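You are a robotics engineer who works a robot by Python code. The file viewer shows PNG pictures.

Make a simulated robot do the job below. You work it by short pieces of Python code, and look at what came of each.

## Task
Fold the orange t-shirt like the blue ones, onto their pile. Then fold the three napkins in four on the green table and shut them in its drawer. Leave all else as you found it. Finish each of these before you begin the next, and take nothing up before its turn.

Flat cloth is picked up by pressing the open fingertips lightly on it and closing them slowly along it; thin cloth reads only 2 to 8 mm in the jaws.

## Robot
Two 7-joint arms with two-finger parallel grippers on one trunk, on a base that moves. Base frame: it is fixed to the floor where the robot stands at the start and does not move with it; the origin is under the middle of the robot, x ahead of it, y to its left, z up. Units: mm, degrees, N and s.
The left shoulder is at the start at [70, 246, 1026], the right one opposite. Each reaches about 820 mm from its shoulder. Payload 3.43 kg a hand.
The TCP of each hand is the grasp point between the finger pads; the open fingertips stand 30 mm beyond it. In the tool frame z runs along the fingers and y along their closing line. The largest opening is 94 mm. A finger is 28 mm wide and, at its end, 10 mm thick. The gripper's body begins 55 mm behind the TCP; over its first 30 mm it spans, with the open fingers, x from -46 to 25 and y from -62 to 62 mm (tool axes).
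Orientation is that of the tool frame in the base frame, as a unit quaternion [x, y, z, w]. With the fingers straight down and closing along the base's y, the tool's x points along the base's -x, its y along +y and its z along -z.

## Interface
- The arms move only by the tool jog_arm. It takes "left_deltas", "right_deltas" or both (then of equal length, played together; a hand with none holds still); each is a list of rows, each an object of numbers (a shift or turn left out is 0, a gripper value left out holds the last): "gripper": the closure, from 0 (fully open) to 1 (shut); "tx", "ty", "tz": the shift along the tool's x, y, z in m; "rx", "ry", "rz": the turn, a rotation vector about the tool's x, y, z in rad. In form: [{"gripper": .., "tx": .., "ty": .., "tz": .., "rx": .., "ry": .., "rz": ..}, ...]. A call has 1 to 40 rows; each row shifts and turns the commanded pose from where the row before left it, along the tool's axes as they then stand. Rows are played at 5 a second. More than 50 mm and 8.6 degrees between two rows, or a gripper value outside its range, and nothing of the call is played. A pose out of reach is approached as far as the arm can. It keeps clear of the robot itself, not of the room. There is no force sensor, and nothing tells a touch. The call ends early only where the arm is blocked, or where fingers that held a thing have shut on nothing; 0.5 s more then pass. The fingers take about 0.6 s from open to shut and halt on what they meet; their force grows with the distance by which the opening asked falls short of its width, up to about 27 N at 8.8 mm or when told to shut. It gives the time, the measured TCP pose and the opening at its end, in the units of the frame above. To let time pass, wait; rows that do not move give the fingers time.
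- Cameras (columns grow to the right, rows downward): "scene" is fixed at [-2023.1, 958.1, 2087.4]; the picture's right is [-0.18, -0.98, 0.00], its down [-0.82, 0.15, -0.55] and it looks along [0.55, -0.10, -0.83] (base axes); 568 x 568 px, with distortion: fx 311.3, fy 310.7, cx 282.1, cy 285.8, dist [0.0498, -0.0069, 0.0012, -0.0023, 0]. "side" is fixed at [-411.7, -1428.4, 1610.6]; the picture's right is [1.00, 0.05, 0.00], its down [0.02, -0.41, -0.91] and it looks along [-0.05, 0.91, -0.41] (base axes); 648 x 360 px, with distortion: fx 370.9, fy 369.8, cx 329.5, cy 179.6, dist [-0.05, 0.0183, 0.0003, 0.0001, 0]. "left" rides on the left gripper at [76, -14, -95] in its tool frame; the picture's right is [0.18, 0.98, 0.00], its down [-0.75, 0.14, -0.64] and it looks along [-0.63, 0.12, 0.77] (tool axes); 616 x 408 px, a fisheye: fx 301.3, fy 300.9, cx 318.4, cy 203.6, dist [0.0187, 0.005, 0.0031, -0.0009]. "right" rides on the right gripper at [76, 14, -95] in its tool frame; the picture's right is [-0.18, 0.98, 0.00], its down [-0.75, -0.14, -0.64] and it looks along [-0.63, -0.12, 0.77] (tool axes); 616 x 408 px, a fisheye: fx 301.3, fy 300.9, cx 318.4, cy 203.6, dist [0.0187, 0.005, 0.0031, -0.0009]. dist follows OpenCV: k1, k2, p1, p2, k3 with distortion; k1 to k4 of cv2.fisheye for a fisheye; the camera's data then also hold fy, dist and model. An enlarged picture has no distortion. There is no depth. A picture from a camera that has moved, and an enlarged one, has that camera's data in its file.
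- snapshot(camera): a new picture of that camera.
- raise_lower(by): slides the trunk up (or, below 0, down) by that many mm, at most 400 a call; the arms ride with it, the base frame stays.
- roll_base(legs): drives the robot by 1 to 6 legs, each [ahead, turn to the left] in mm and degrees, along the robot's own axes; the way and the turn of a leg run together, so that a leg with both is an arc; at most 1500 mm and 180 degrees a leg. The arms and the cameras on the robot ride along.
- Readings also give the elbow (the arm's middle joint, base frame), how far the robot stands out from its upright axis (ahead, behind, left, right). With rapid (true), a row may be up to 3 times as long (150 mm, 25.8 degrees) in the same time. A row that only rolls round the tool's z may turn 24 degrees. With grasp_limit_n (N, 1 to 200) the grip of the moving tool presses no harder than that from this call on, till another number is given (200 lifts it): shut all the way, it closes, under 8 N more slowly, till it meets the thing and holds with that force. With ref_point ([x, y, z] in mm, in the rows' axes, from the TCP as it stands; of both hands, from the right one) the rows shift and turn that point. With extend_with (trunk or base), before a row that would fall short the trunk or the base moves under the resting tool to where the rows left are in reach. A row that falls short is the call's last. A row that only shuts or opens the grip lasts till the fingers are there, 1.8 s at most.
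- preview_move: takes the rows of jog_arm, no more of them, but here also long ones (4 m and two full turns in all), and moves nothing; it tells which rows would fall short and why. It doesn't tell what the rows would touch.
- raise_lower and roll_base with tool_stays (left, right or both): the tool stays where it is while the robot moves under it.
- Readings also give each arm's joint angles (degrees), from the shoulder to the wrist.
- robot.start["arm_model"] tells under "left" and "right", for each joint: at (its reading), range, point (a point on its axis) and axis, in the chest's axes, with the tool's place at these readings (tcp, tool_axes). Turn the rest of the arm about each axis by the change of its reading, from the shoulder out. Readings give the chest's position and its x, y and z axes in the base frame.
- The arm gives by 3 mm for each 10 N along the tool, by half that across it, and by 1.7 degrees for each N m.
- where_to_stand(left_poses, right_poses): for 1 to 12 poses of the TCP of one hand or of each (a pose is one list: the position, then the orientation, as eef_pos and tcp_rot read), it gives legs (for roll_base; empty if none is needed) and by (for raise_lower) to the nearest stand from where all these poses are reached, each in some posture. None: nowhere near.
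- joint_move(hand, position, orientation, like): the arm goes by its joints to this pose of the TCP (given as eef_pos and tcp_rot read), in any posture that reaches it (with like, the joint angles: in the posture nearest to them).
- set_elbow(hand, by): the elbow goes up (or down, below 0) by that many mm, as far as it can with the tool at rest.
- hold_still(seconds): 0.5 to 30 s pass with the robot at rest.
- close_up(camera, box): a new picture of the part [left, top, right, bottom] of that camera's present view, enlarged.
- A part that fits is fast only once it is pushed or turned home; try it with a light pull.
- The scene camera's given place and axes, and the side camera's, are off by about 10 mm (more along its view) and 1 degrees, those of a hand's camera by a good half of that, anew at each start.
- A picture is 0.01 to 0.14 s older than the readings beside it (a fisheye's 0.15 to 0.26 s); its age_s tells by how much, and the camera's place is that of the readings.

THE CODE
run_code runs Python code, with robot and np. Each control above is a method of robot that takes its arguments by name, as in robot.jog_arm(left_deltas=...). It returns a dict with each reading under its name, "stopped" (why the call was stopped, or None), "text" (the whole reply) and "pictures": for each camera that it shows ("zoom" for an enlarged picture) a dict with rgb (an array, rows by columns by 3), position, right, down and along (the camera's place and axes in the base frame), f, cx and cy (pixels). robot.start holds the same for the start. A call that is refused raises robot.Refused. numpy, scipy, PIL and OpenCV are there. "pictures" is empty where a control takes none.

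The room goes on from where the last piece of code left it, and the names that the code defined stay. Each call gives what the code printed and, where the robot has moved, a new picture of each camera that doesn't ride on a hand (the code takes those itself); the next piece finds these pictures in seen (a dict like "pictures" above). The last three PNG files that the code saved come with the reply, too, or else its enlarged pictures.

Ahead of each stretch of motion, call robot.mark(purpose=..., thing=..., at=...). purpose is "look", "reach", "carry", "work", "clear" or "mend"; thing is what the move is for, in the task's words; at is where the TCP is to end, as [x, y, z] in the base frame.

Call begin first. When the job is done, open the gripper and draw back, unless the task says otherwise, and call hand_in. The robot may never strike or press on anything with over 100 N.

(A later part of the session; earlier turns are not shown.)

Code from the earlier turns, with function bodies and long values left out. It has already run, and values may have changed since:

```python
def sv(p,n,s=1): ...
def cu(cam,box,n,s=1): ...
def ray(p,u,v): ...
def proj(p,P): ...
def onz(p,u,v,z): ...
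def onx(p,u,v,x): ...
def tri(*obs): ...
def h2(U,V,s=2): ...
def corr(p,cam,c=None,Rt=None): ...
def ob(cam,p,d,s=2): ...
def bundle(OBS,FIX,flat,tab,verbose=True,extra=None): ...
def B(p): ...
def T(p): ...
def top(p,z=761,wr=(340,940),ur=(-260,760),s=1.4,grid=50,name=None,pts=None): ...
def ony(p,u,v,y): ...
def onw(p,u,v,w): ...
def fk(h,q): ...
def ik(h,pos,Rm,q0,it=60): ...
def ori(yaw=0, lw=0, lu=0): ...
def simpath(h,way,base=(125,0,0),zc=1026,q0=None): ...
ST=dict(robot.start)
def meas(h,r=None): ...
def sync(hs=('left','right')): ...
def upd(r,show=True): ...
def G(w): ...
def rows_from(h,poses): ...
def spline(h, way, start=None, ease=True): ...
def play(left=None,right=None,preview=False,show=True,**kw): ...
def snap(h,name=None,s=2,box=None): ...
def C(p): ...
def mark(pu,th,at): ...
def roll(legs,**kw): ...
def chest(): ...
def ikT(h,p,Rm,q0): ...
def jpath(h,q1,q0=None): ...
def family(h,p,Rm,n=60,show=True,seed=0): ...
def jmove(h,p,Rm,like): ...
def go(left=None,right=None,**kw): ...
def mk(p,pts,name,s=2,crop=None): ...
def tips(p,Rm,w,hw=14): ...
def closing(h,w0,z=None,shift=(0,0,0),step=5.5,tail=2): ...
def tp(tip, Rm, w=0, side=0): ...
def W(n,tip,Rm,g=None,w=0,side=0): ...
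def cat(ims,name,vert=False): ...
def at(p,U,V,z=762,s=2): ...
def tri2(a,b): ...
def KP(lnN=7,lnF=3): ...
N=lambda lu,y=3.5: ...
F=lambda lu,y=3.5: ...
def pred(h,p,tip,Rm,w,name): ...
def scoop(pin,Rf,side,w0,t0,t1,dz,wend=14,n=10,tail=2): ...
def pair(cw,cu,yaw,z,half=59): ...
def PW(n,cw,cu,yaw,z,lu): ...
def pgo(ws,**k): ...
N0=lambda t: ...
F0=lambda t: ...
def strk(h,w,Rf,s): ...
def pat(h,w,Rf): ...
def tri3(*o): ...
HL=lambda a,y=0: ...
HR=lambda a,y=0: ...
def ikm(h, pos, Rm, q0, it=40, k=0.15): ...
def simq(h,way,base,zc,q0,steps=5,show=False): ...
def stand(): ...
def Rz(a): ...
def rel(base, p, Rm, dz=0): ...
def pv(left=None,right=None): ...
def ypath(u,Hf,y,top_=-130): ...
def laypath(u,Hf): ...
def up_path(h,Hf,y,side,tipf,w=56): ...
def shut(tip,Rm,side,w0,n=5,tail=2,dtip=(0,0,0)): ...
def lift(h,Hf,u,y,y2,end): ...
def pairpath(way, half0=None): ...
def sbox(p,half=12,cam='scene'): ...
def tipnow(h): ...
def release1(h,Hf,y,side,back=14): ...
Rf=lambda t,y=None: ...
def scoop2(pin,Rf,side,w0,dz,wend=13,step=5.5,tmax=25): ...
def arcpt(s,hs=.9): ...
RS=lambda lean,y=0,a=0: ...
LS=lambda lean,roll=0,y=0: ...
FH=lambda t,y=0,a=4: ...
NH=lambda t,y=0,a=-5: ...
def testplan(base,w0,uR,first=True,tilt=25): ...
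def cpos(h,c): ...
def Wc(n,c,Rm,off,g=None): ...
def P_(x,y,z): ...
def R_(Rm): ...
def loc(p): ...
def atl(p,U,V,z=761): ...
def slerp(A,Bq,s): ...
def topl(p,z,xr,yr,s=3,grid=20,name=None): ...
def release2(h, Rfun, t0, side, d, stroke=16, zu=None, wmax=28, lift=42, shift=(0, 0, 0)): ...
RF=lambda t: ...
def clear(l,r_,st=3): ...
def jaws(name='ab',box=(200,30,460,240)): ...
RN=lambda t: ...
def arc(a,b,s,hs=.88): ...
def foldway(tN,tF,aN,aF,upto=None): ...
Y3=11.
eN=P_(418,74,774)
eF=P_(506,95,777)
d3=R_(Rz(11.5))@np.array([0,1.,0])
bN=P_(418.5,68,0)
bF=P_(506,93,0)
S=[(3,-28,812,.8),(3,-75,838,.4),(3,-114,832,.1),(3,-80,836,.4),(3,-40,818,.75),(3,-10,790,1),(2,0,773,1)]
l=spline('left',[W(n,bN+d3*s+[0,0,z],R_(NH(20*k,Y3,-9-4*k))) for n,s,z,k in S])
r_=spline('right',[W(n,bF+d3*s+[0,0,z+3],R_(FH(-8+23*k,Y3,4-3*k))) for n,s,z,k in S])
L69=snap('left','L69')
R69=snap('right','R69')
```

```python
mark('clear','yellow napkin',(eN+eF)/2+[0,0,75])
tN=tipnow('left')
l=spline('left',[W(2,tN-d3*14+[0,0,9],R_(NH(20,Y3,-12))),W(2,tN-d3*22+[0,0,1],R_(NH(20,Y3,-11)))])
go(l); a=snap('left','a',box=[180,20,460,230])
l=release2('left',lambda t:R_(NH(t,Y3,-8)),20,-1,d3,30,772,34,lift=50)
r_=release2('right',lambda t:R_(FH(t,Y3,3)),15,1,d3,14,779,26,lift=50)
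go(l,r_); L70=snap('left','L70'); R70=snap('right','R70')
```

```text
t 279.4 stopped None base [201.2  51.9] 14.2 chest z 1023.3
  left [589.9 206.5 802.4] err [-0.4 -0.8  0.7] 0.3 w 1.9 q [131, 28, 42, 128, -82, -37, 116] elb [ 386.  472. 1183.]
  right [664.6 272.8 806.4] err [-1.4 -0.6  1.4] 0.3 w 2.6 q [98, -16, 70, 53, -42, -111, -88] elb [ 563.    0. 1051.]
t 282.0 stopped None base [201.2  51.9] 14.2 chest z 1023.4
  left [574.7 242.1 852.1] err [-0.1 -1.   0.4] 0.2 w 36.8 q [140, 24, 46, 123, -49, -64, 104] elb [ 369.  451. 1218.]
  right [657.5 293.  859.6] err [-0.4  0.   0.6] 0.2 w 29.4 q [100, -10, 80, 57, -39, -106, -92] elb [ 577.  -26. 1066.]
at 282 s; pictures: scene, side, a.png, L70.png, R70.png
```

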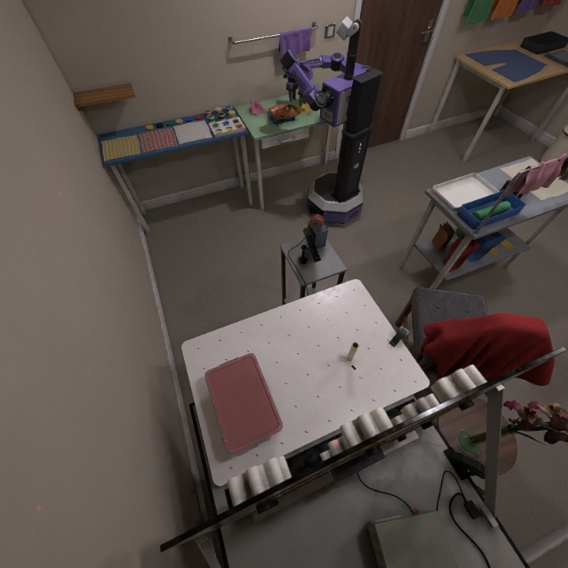

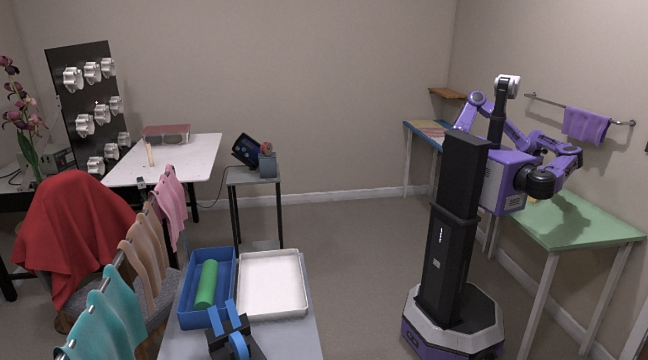

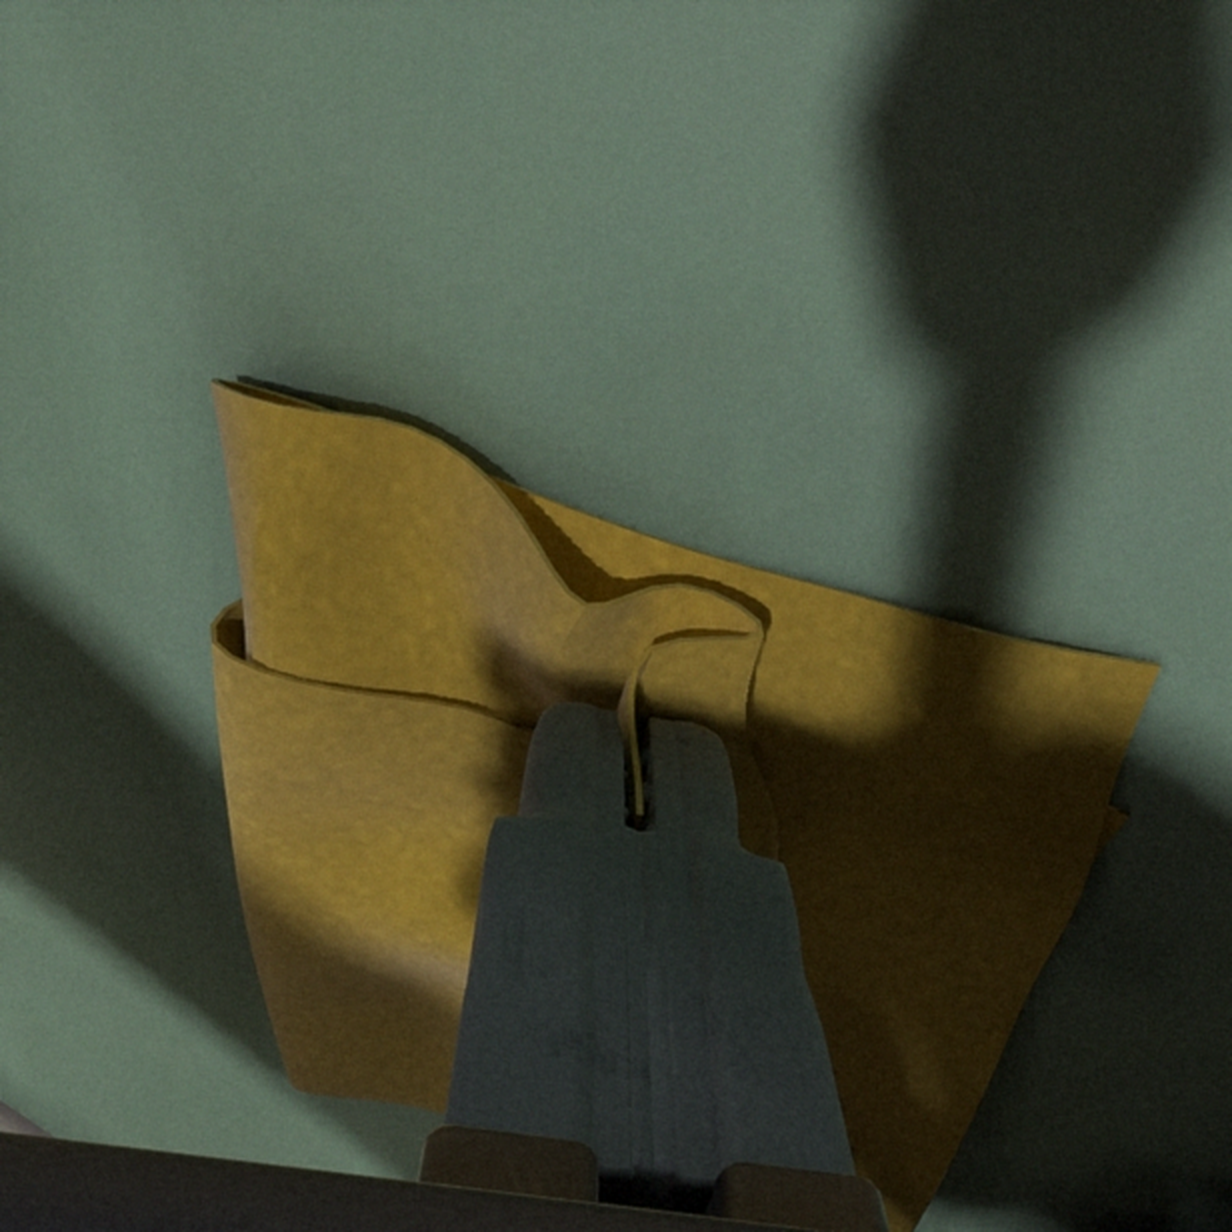

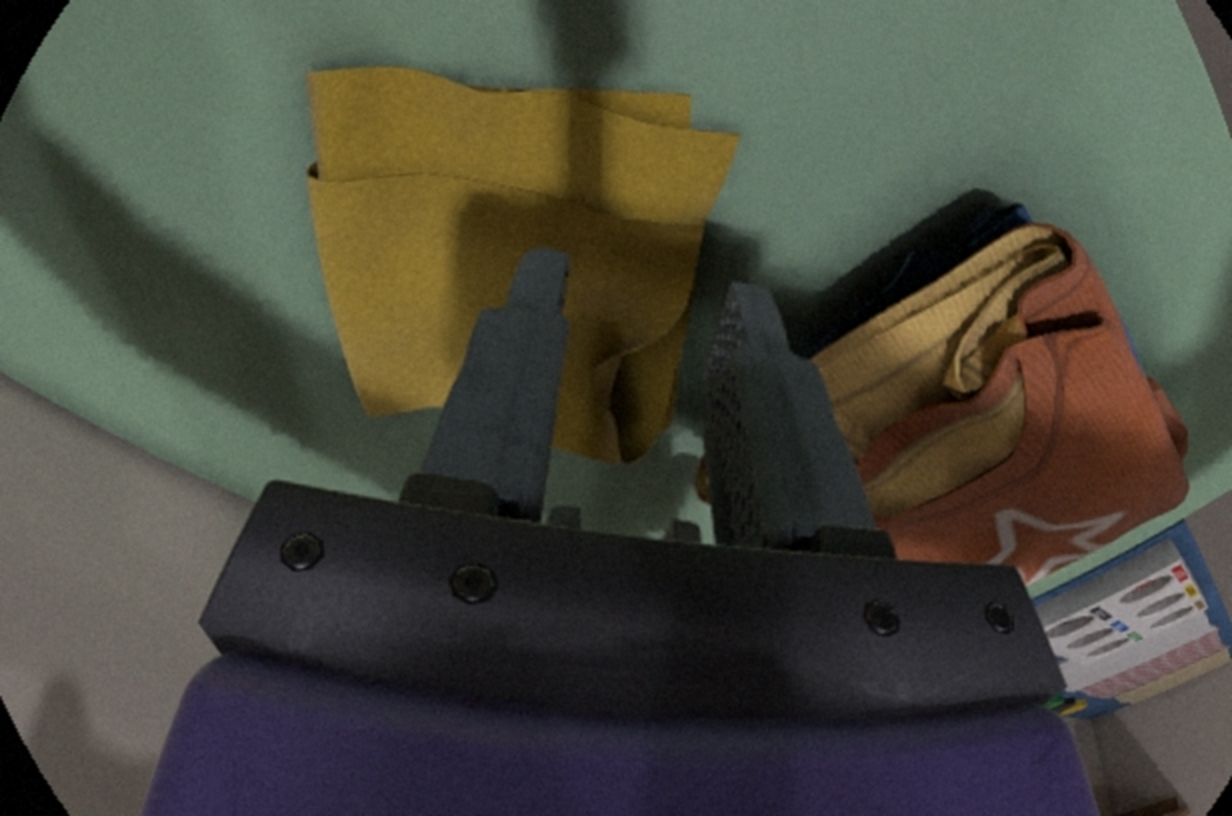

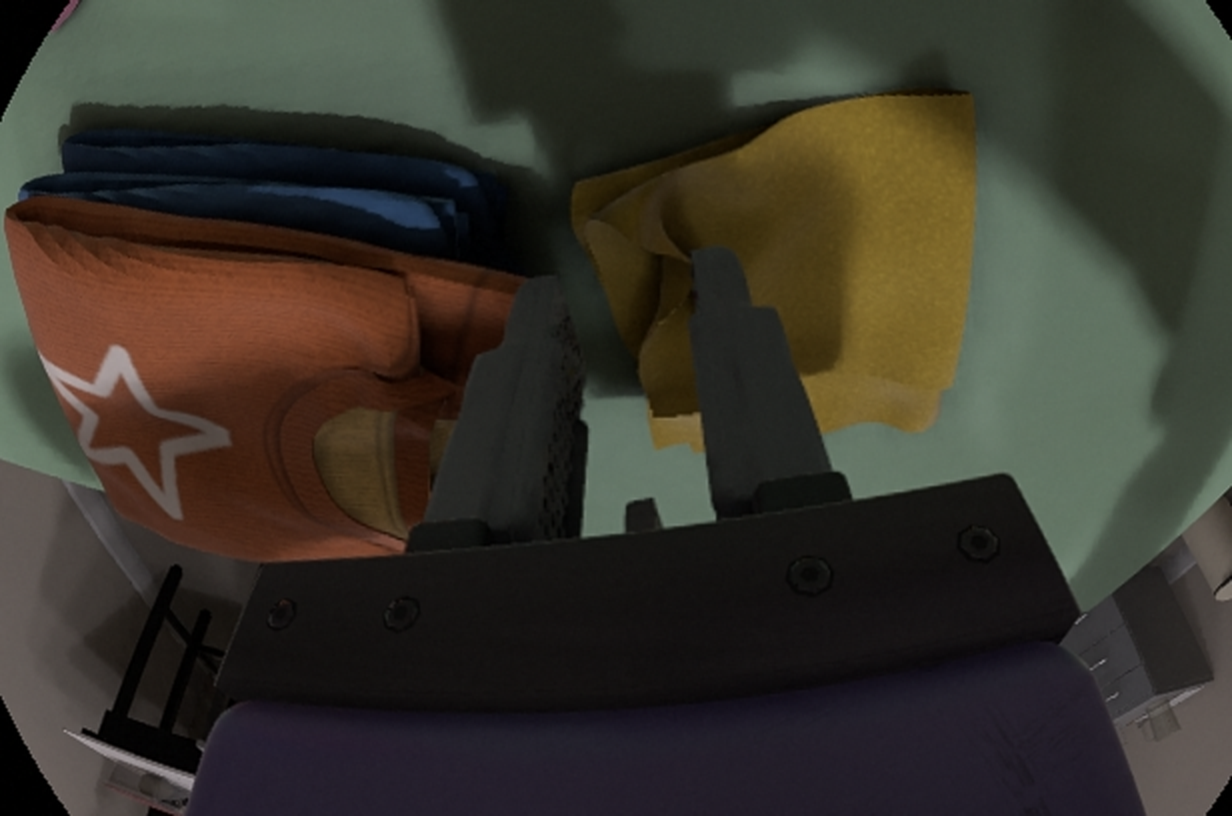

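```python
cat([topl(L70,765,(360,570),(-40,160),4),topl(R70,772,(360,570),(-40,160),4)],'tp')
a=snap('right','a',box=[270,30,430,200]); b=snap('scene','b',box=sbox(P_(460,50,775),12))
```

```text
at 282 s; pictures: tp.png, a.png, b.png
```

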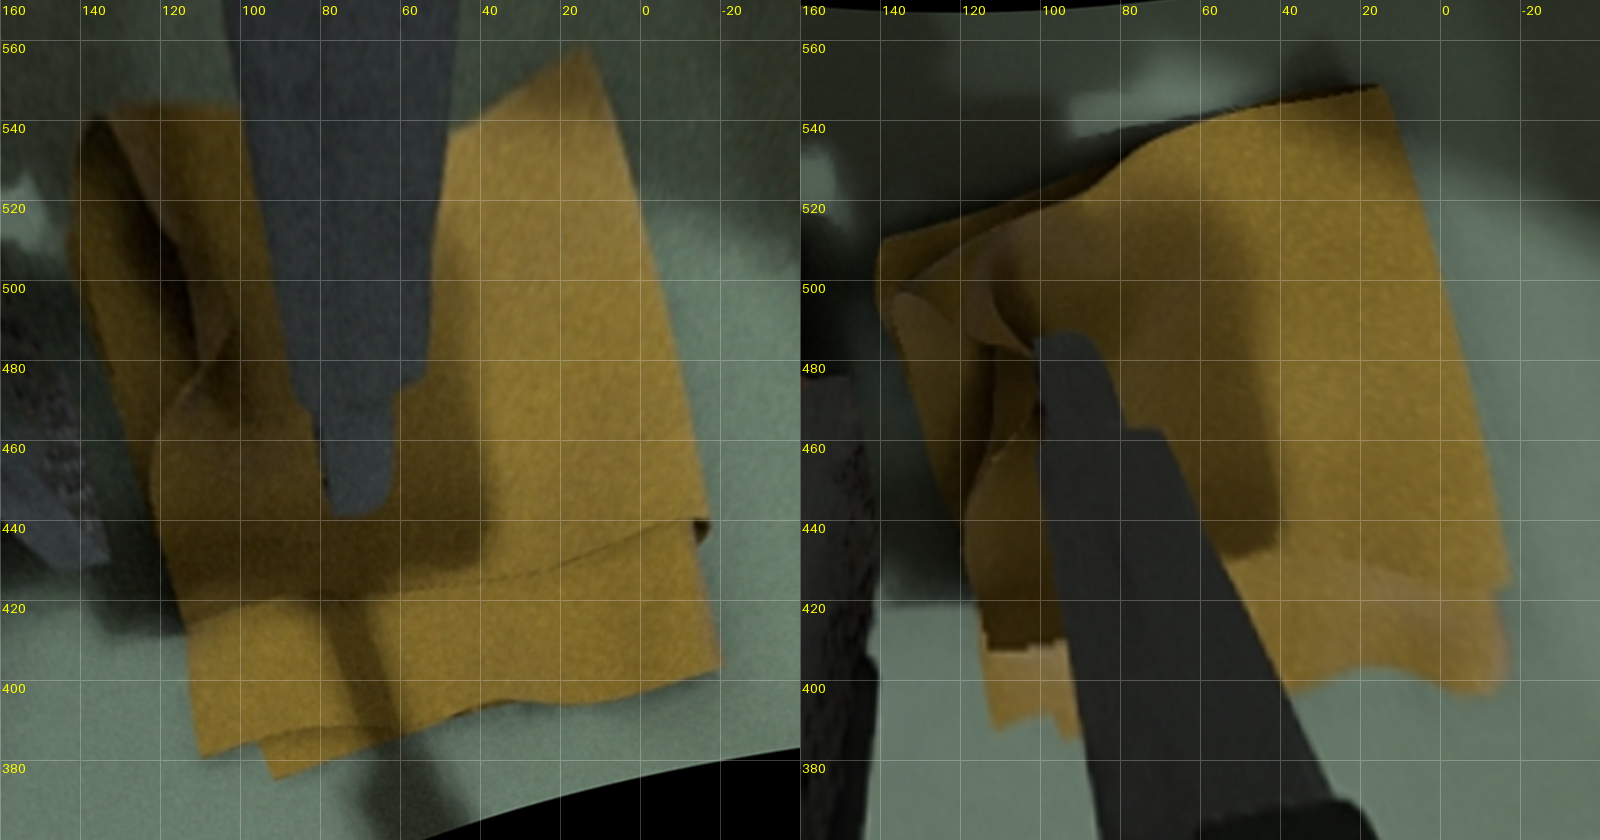

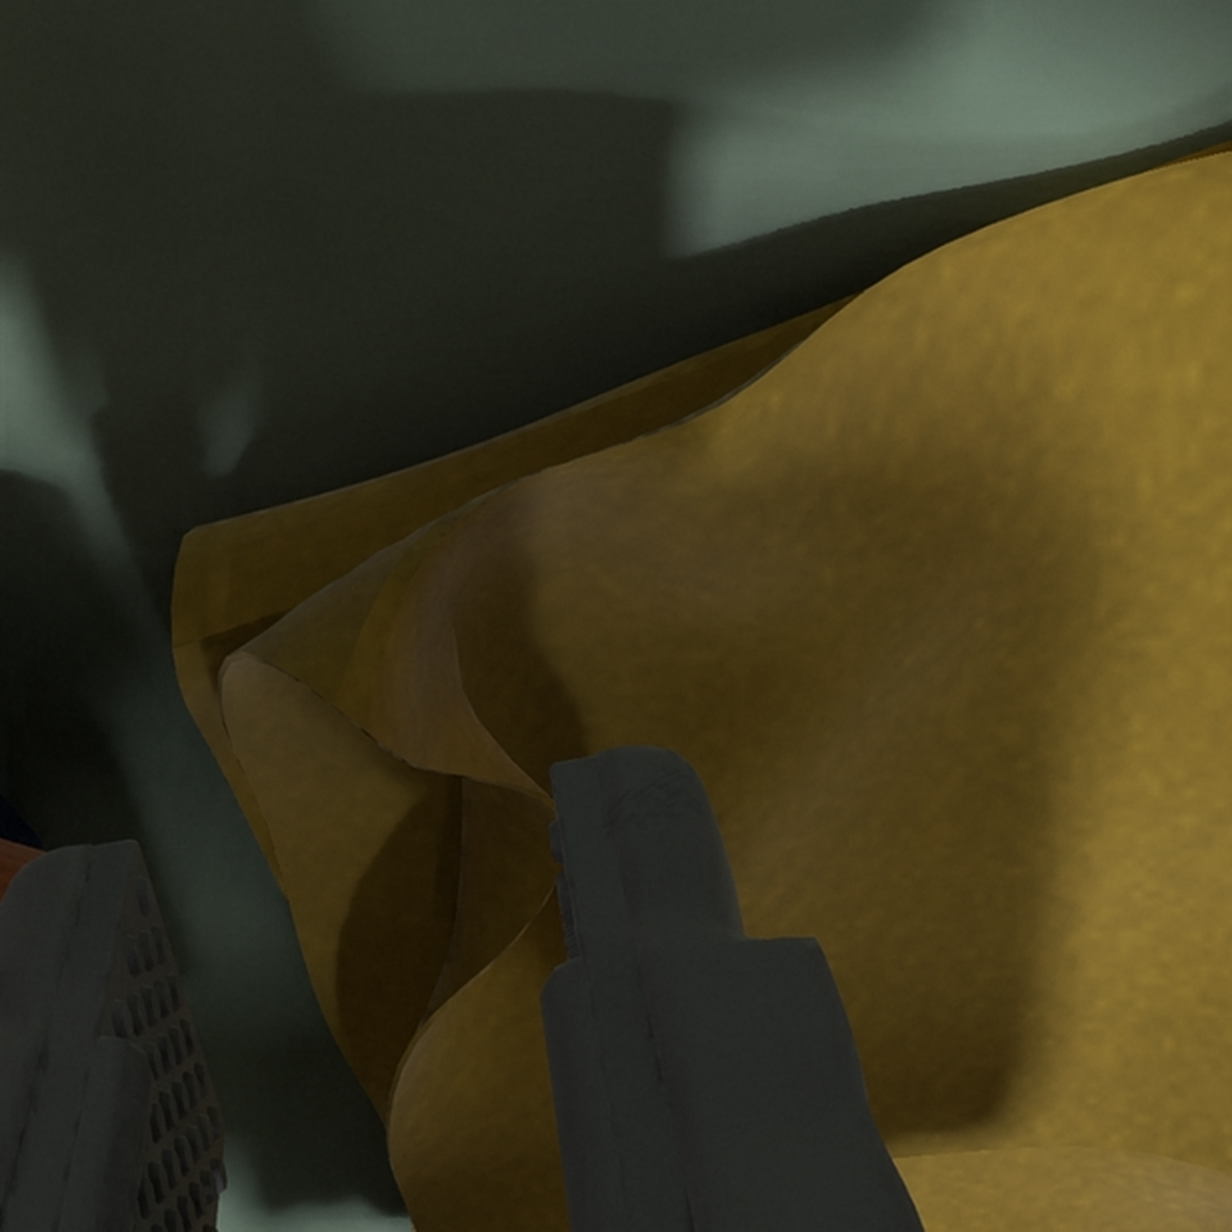

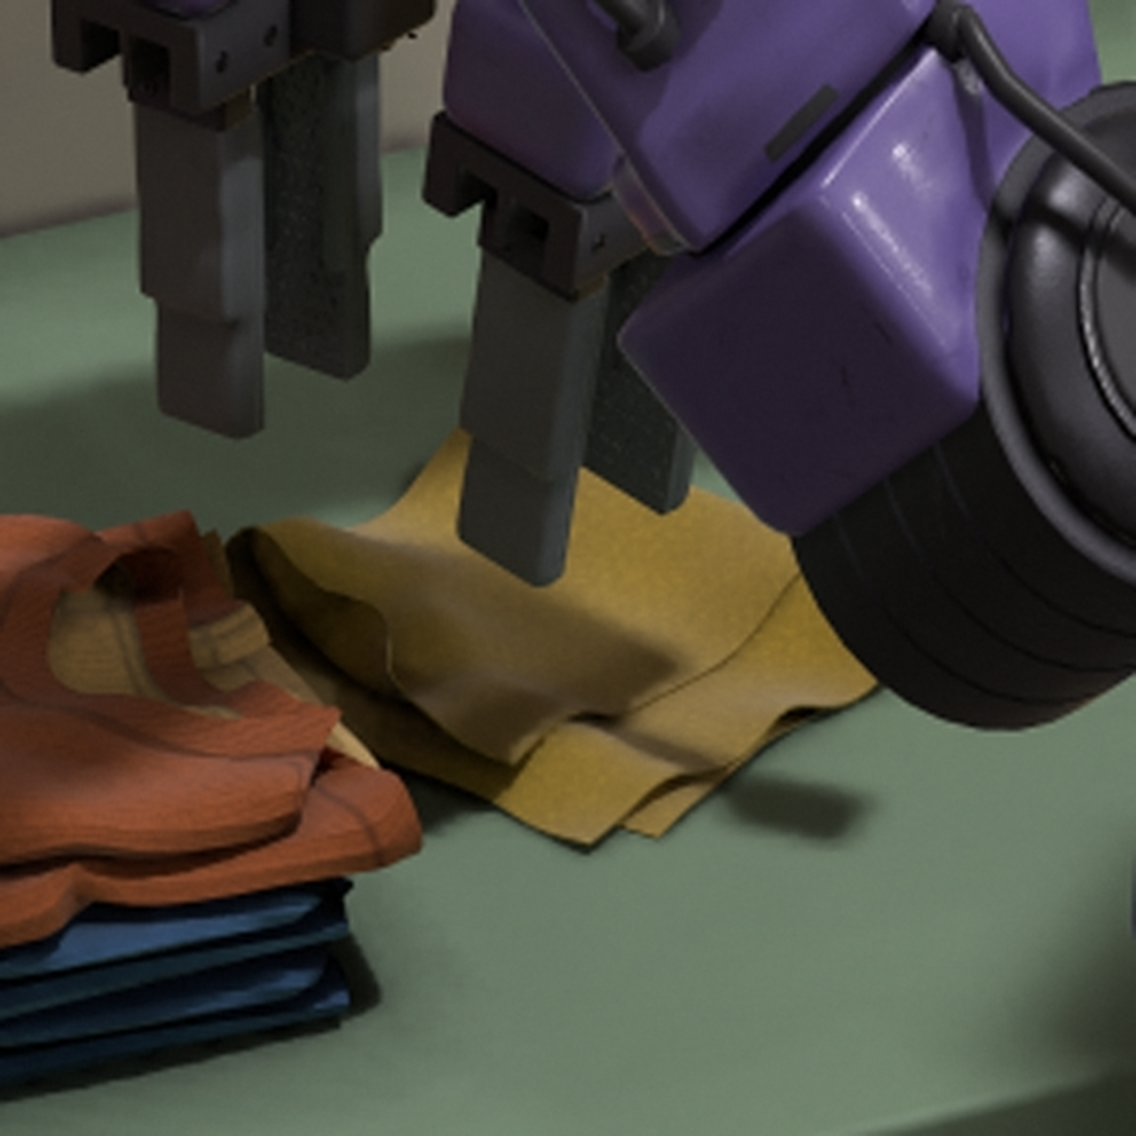

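```python
pl=snap('left','l'); pr=snap('right','r'); ps=snap('scene','s',box=[200,0,400,220])
```

```text
at 282 s; pictures: l.png, r.png, s.png
```

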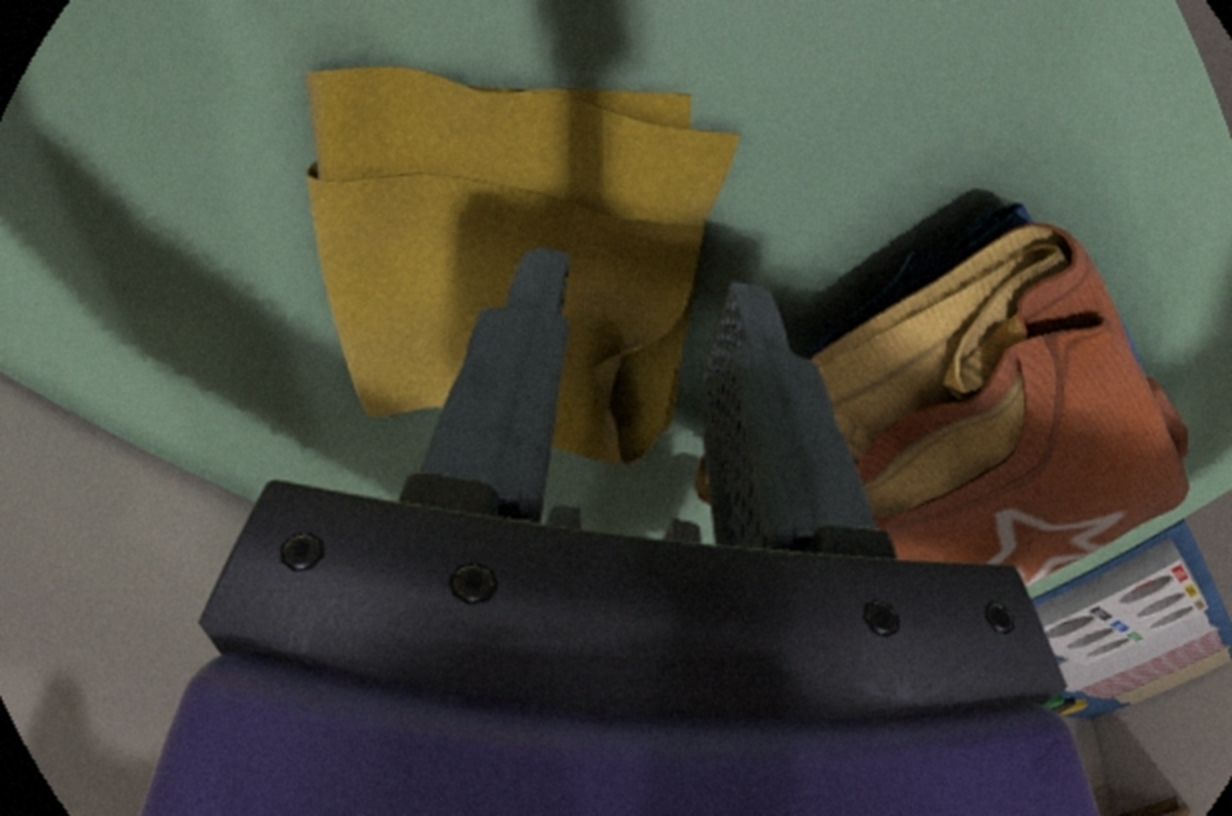

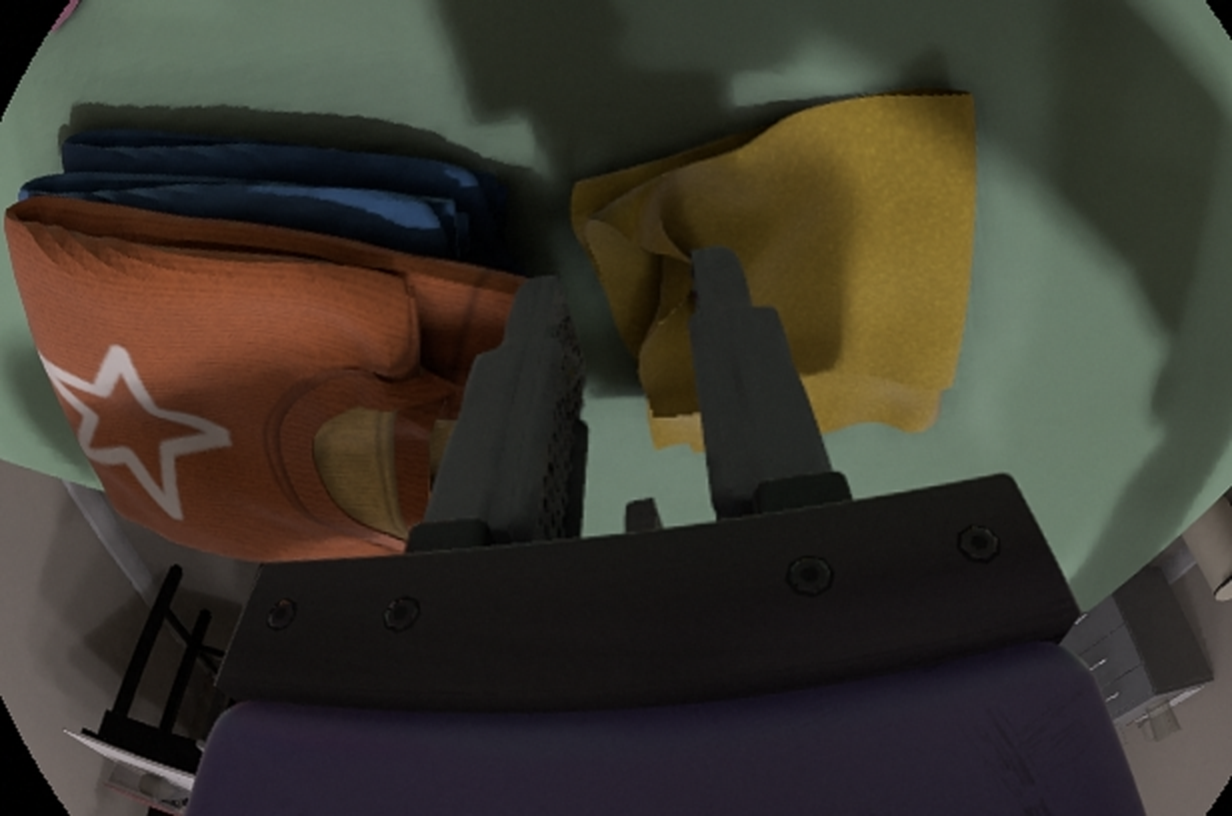

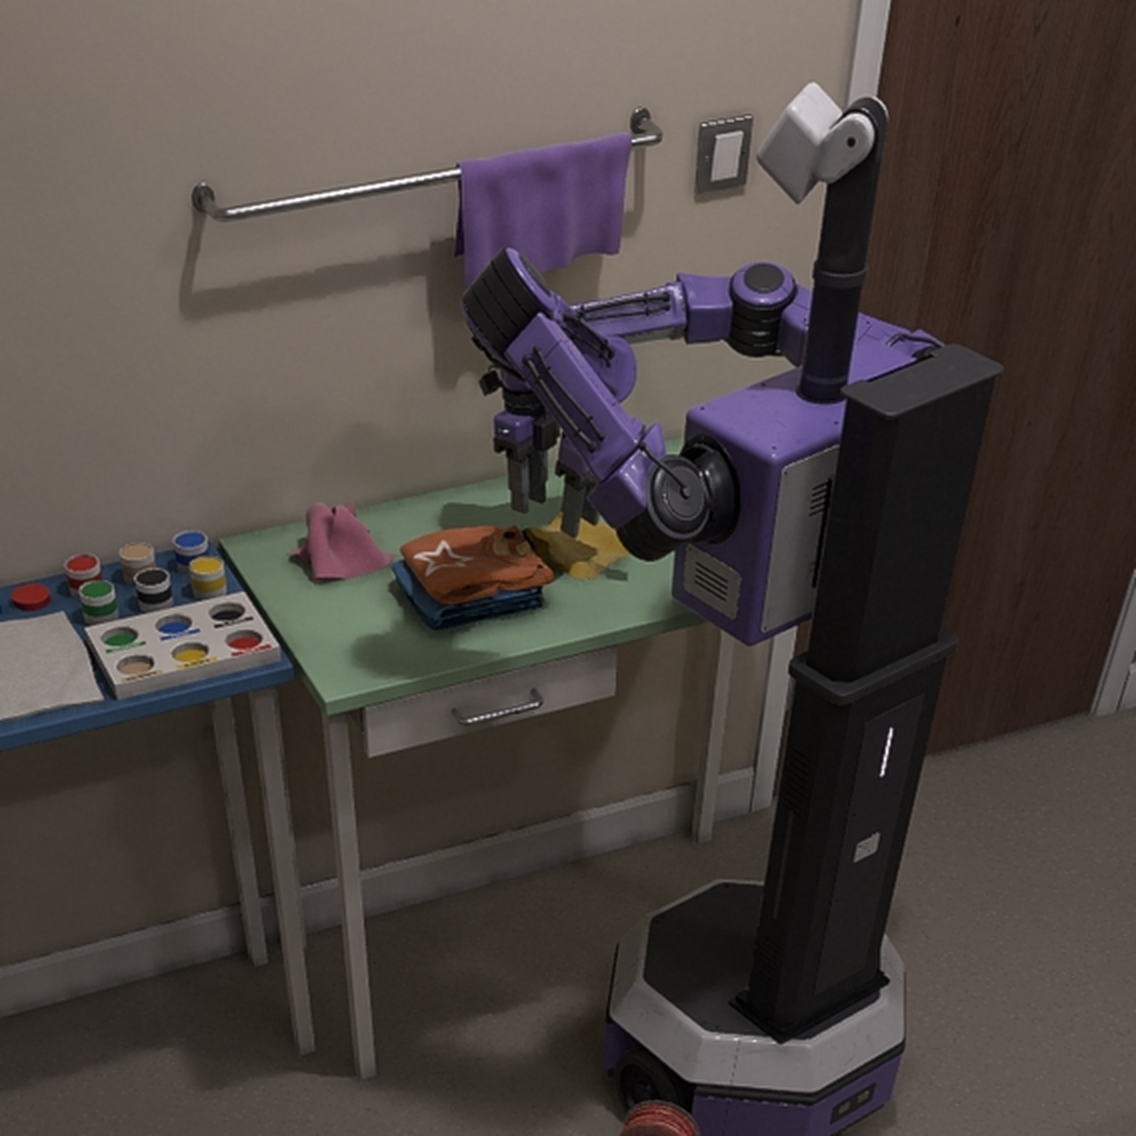

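```python
a=topl(pl,765,(350,590),(-60,190),3); b=topl(pr,765,(350,590),(-60,190),3); cat([a,b],'ab')
z=snap('scene','s',box=[282,92,322,122])
z=snap('side','d',box=sbox([640,220,770],22,'side'))
print(ST['time'])
```

```text
282.0
at 282 s; pictures: ab.png, s.png, d.png
```

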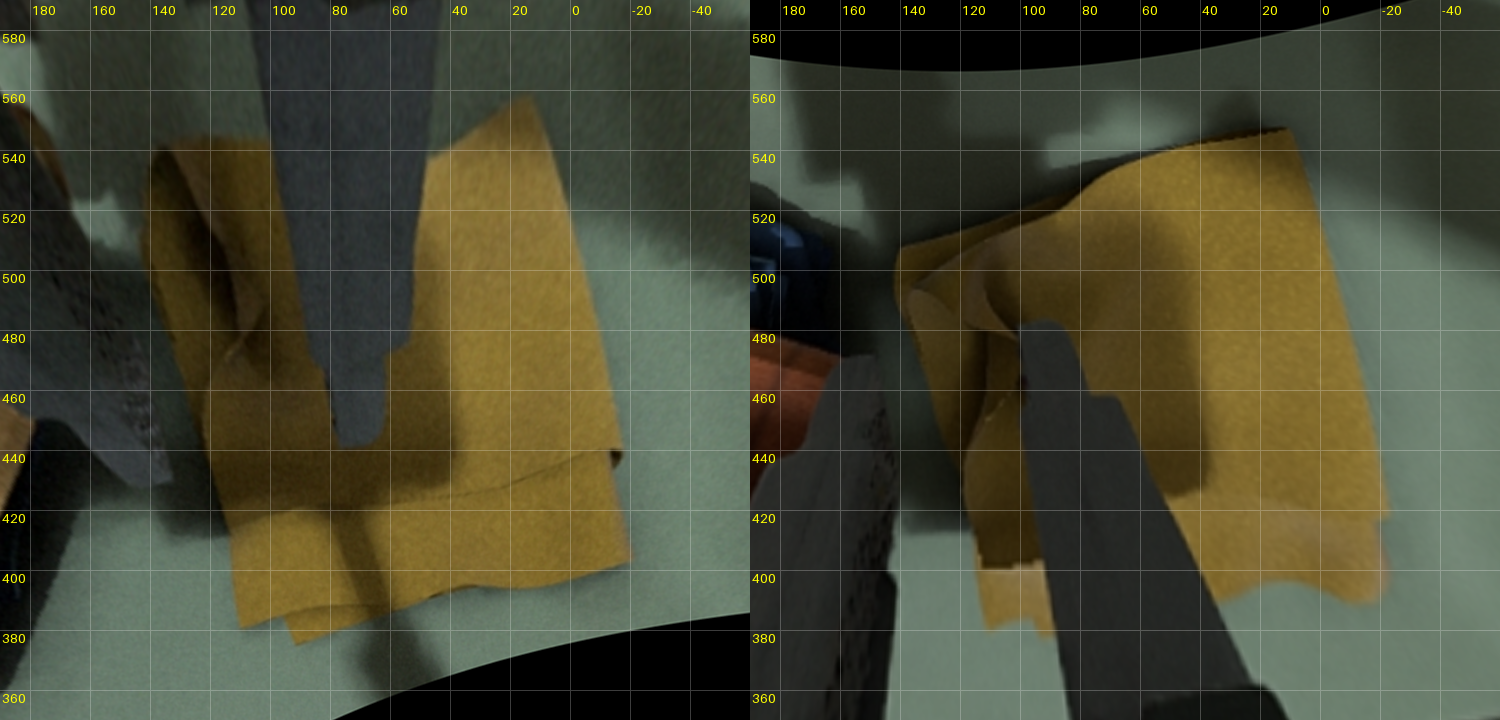

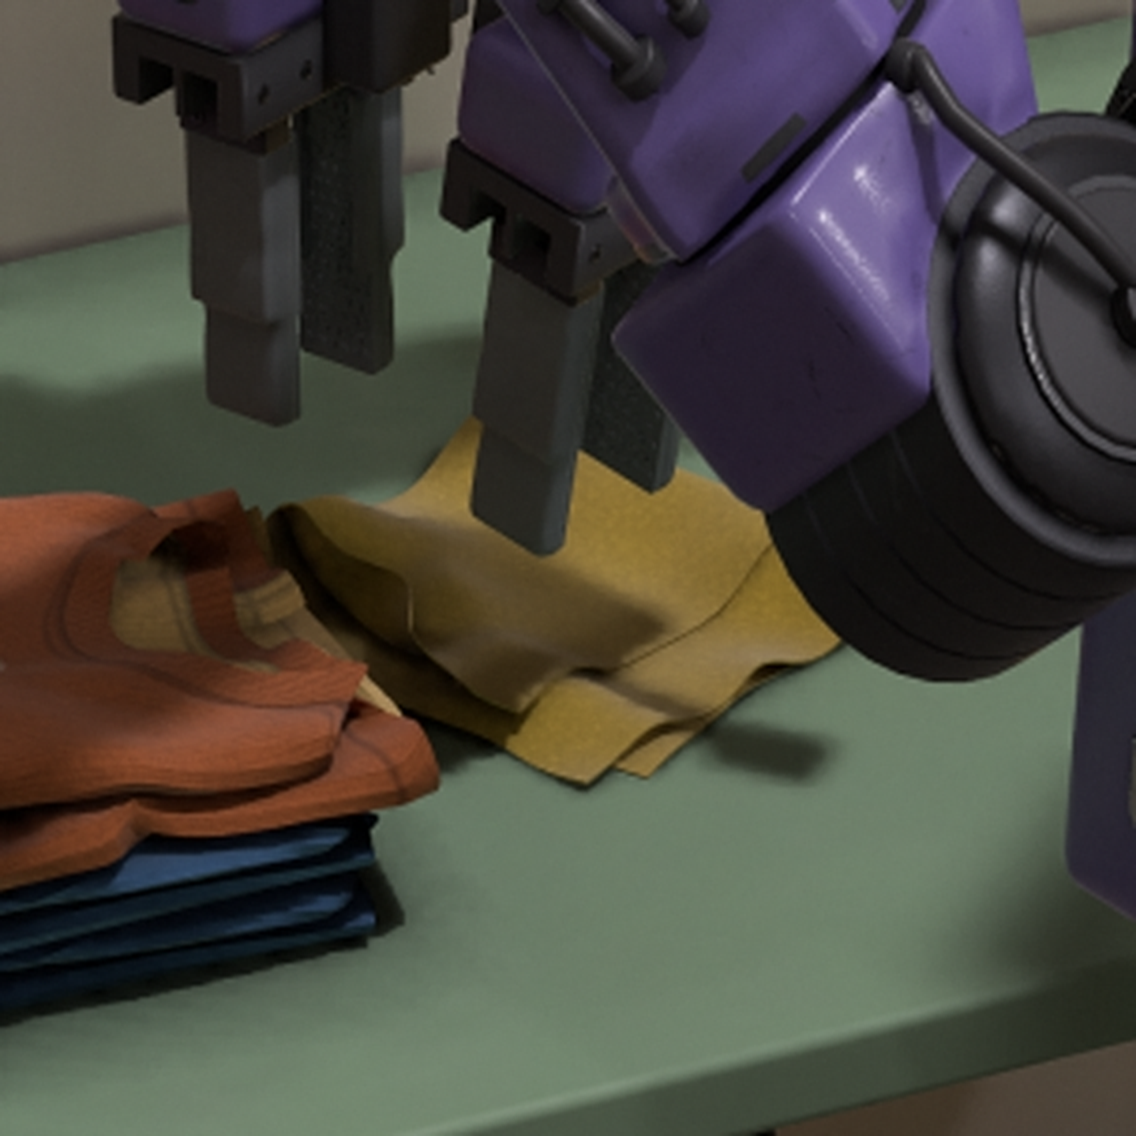

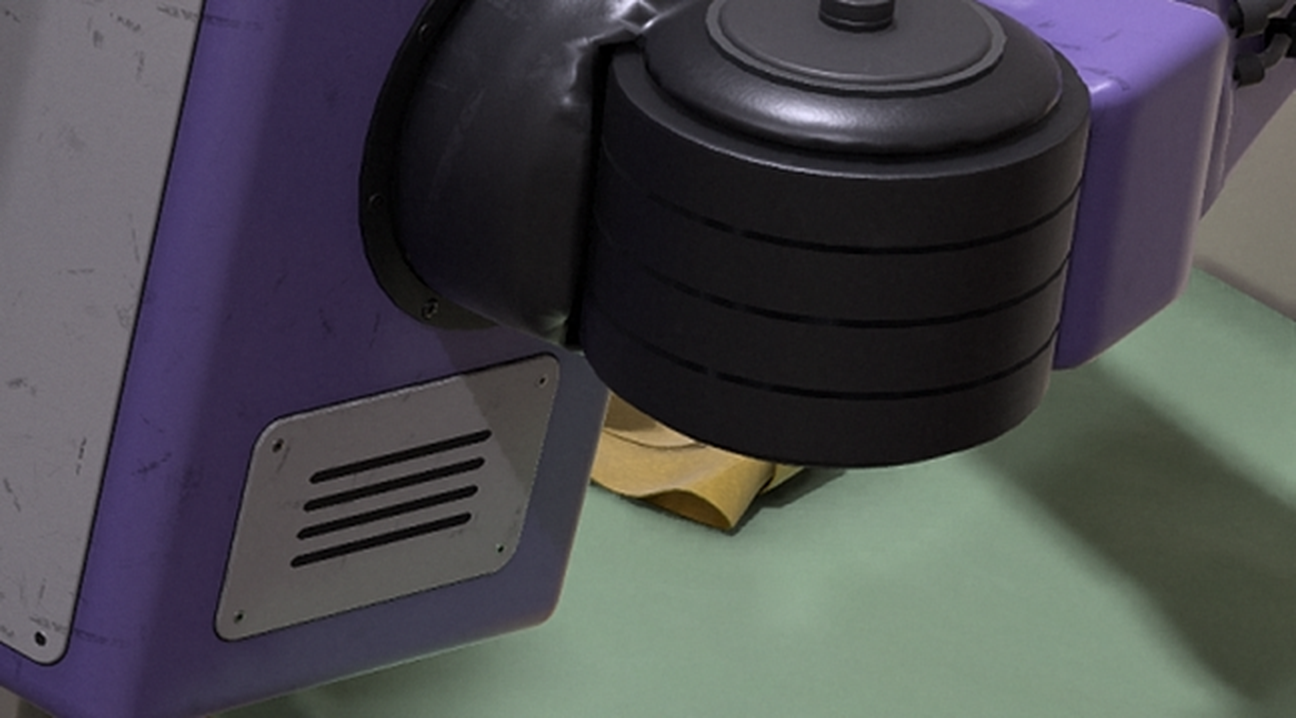

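```python
zl=snap('left','l',box=[255,130,375,250]); zr=snap('right','r',box=[270,70,390,190]); z=snap('scene','s',box=[290,103,304,117])
```

```text
at 282 s; pictures: l.png, r.png, s.png
```

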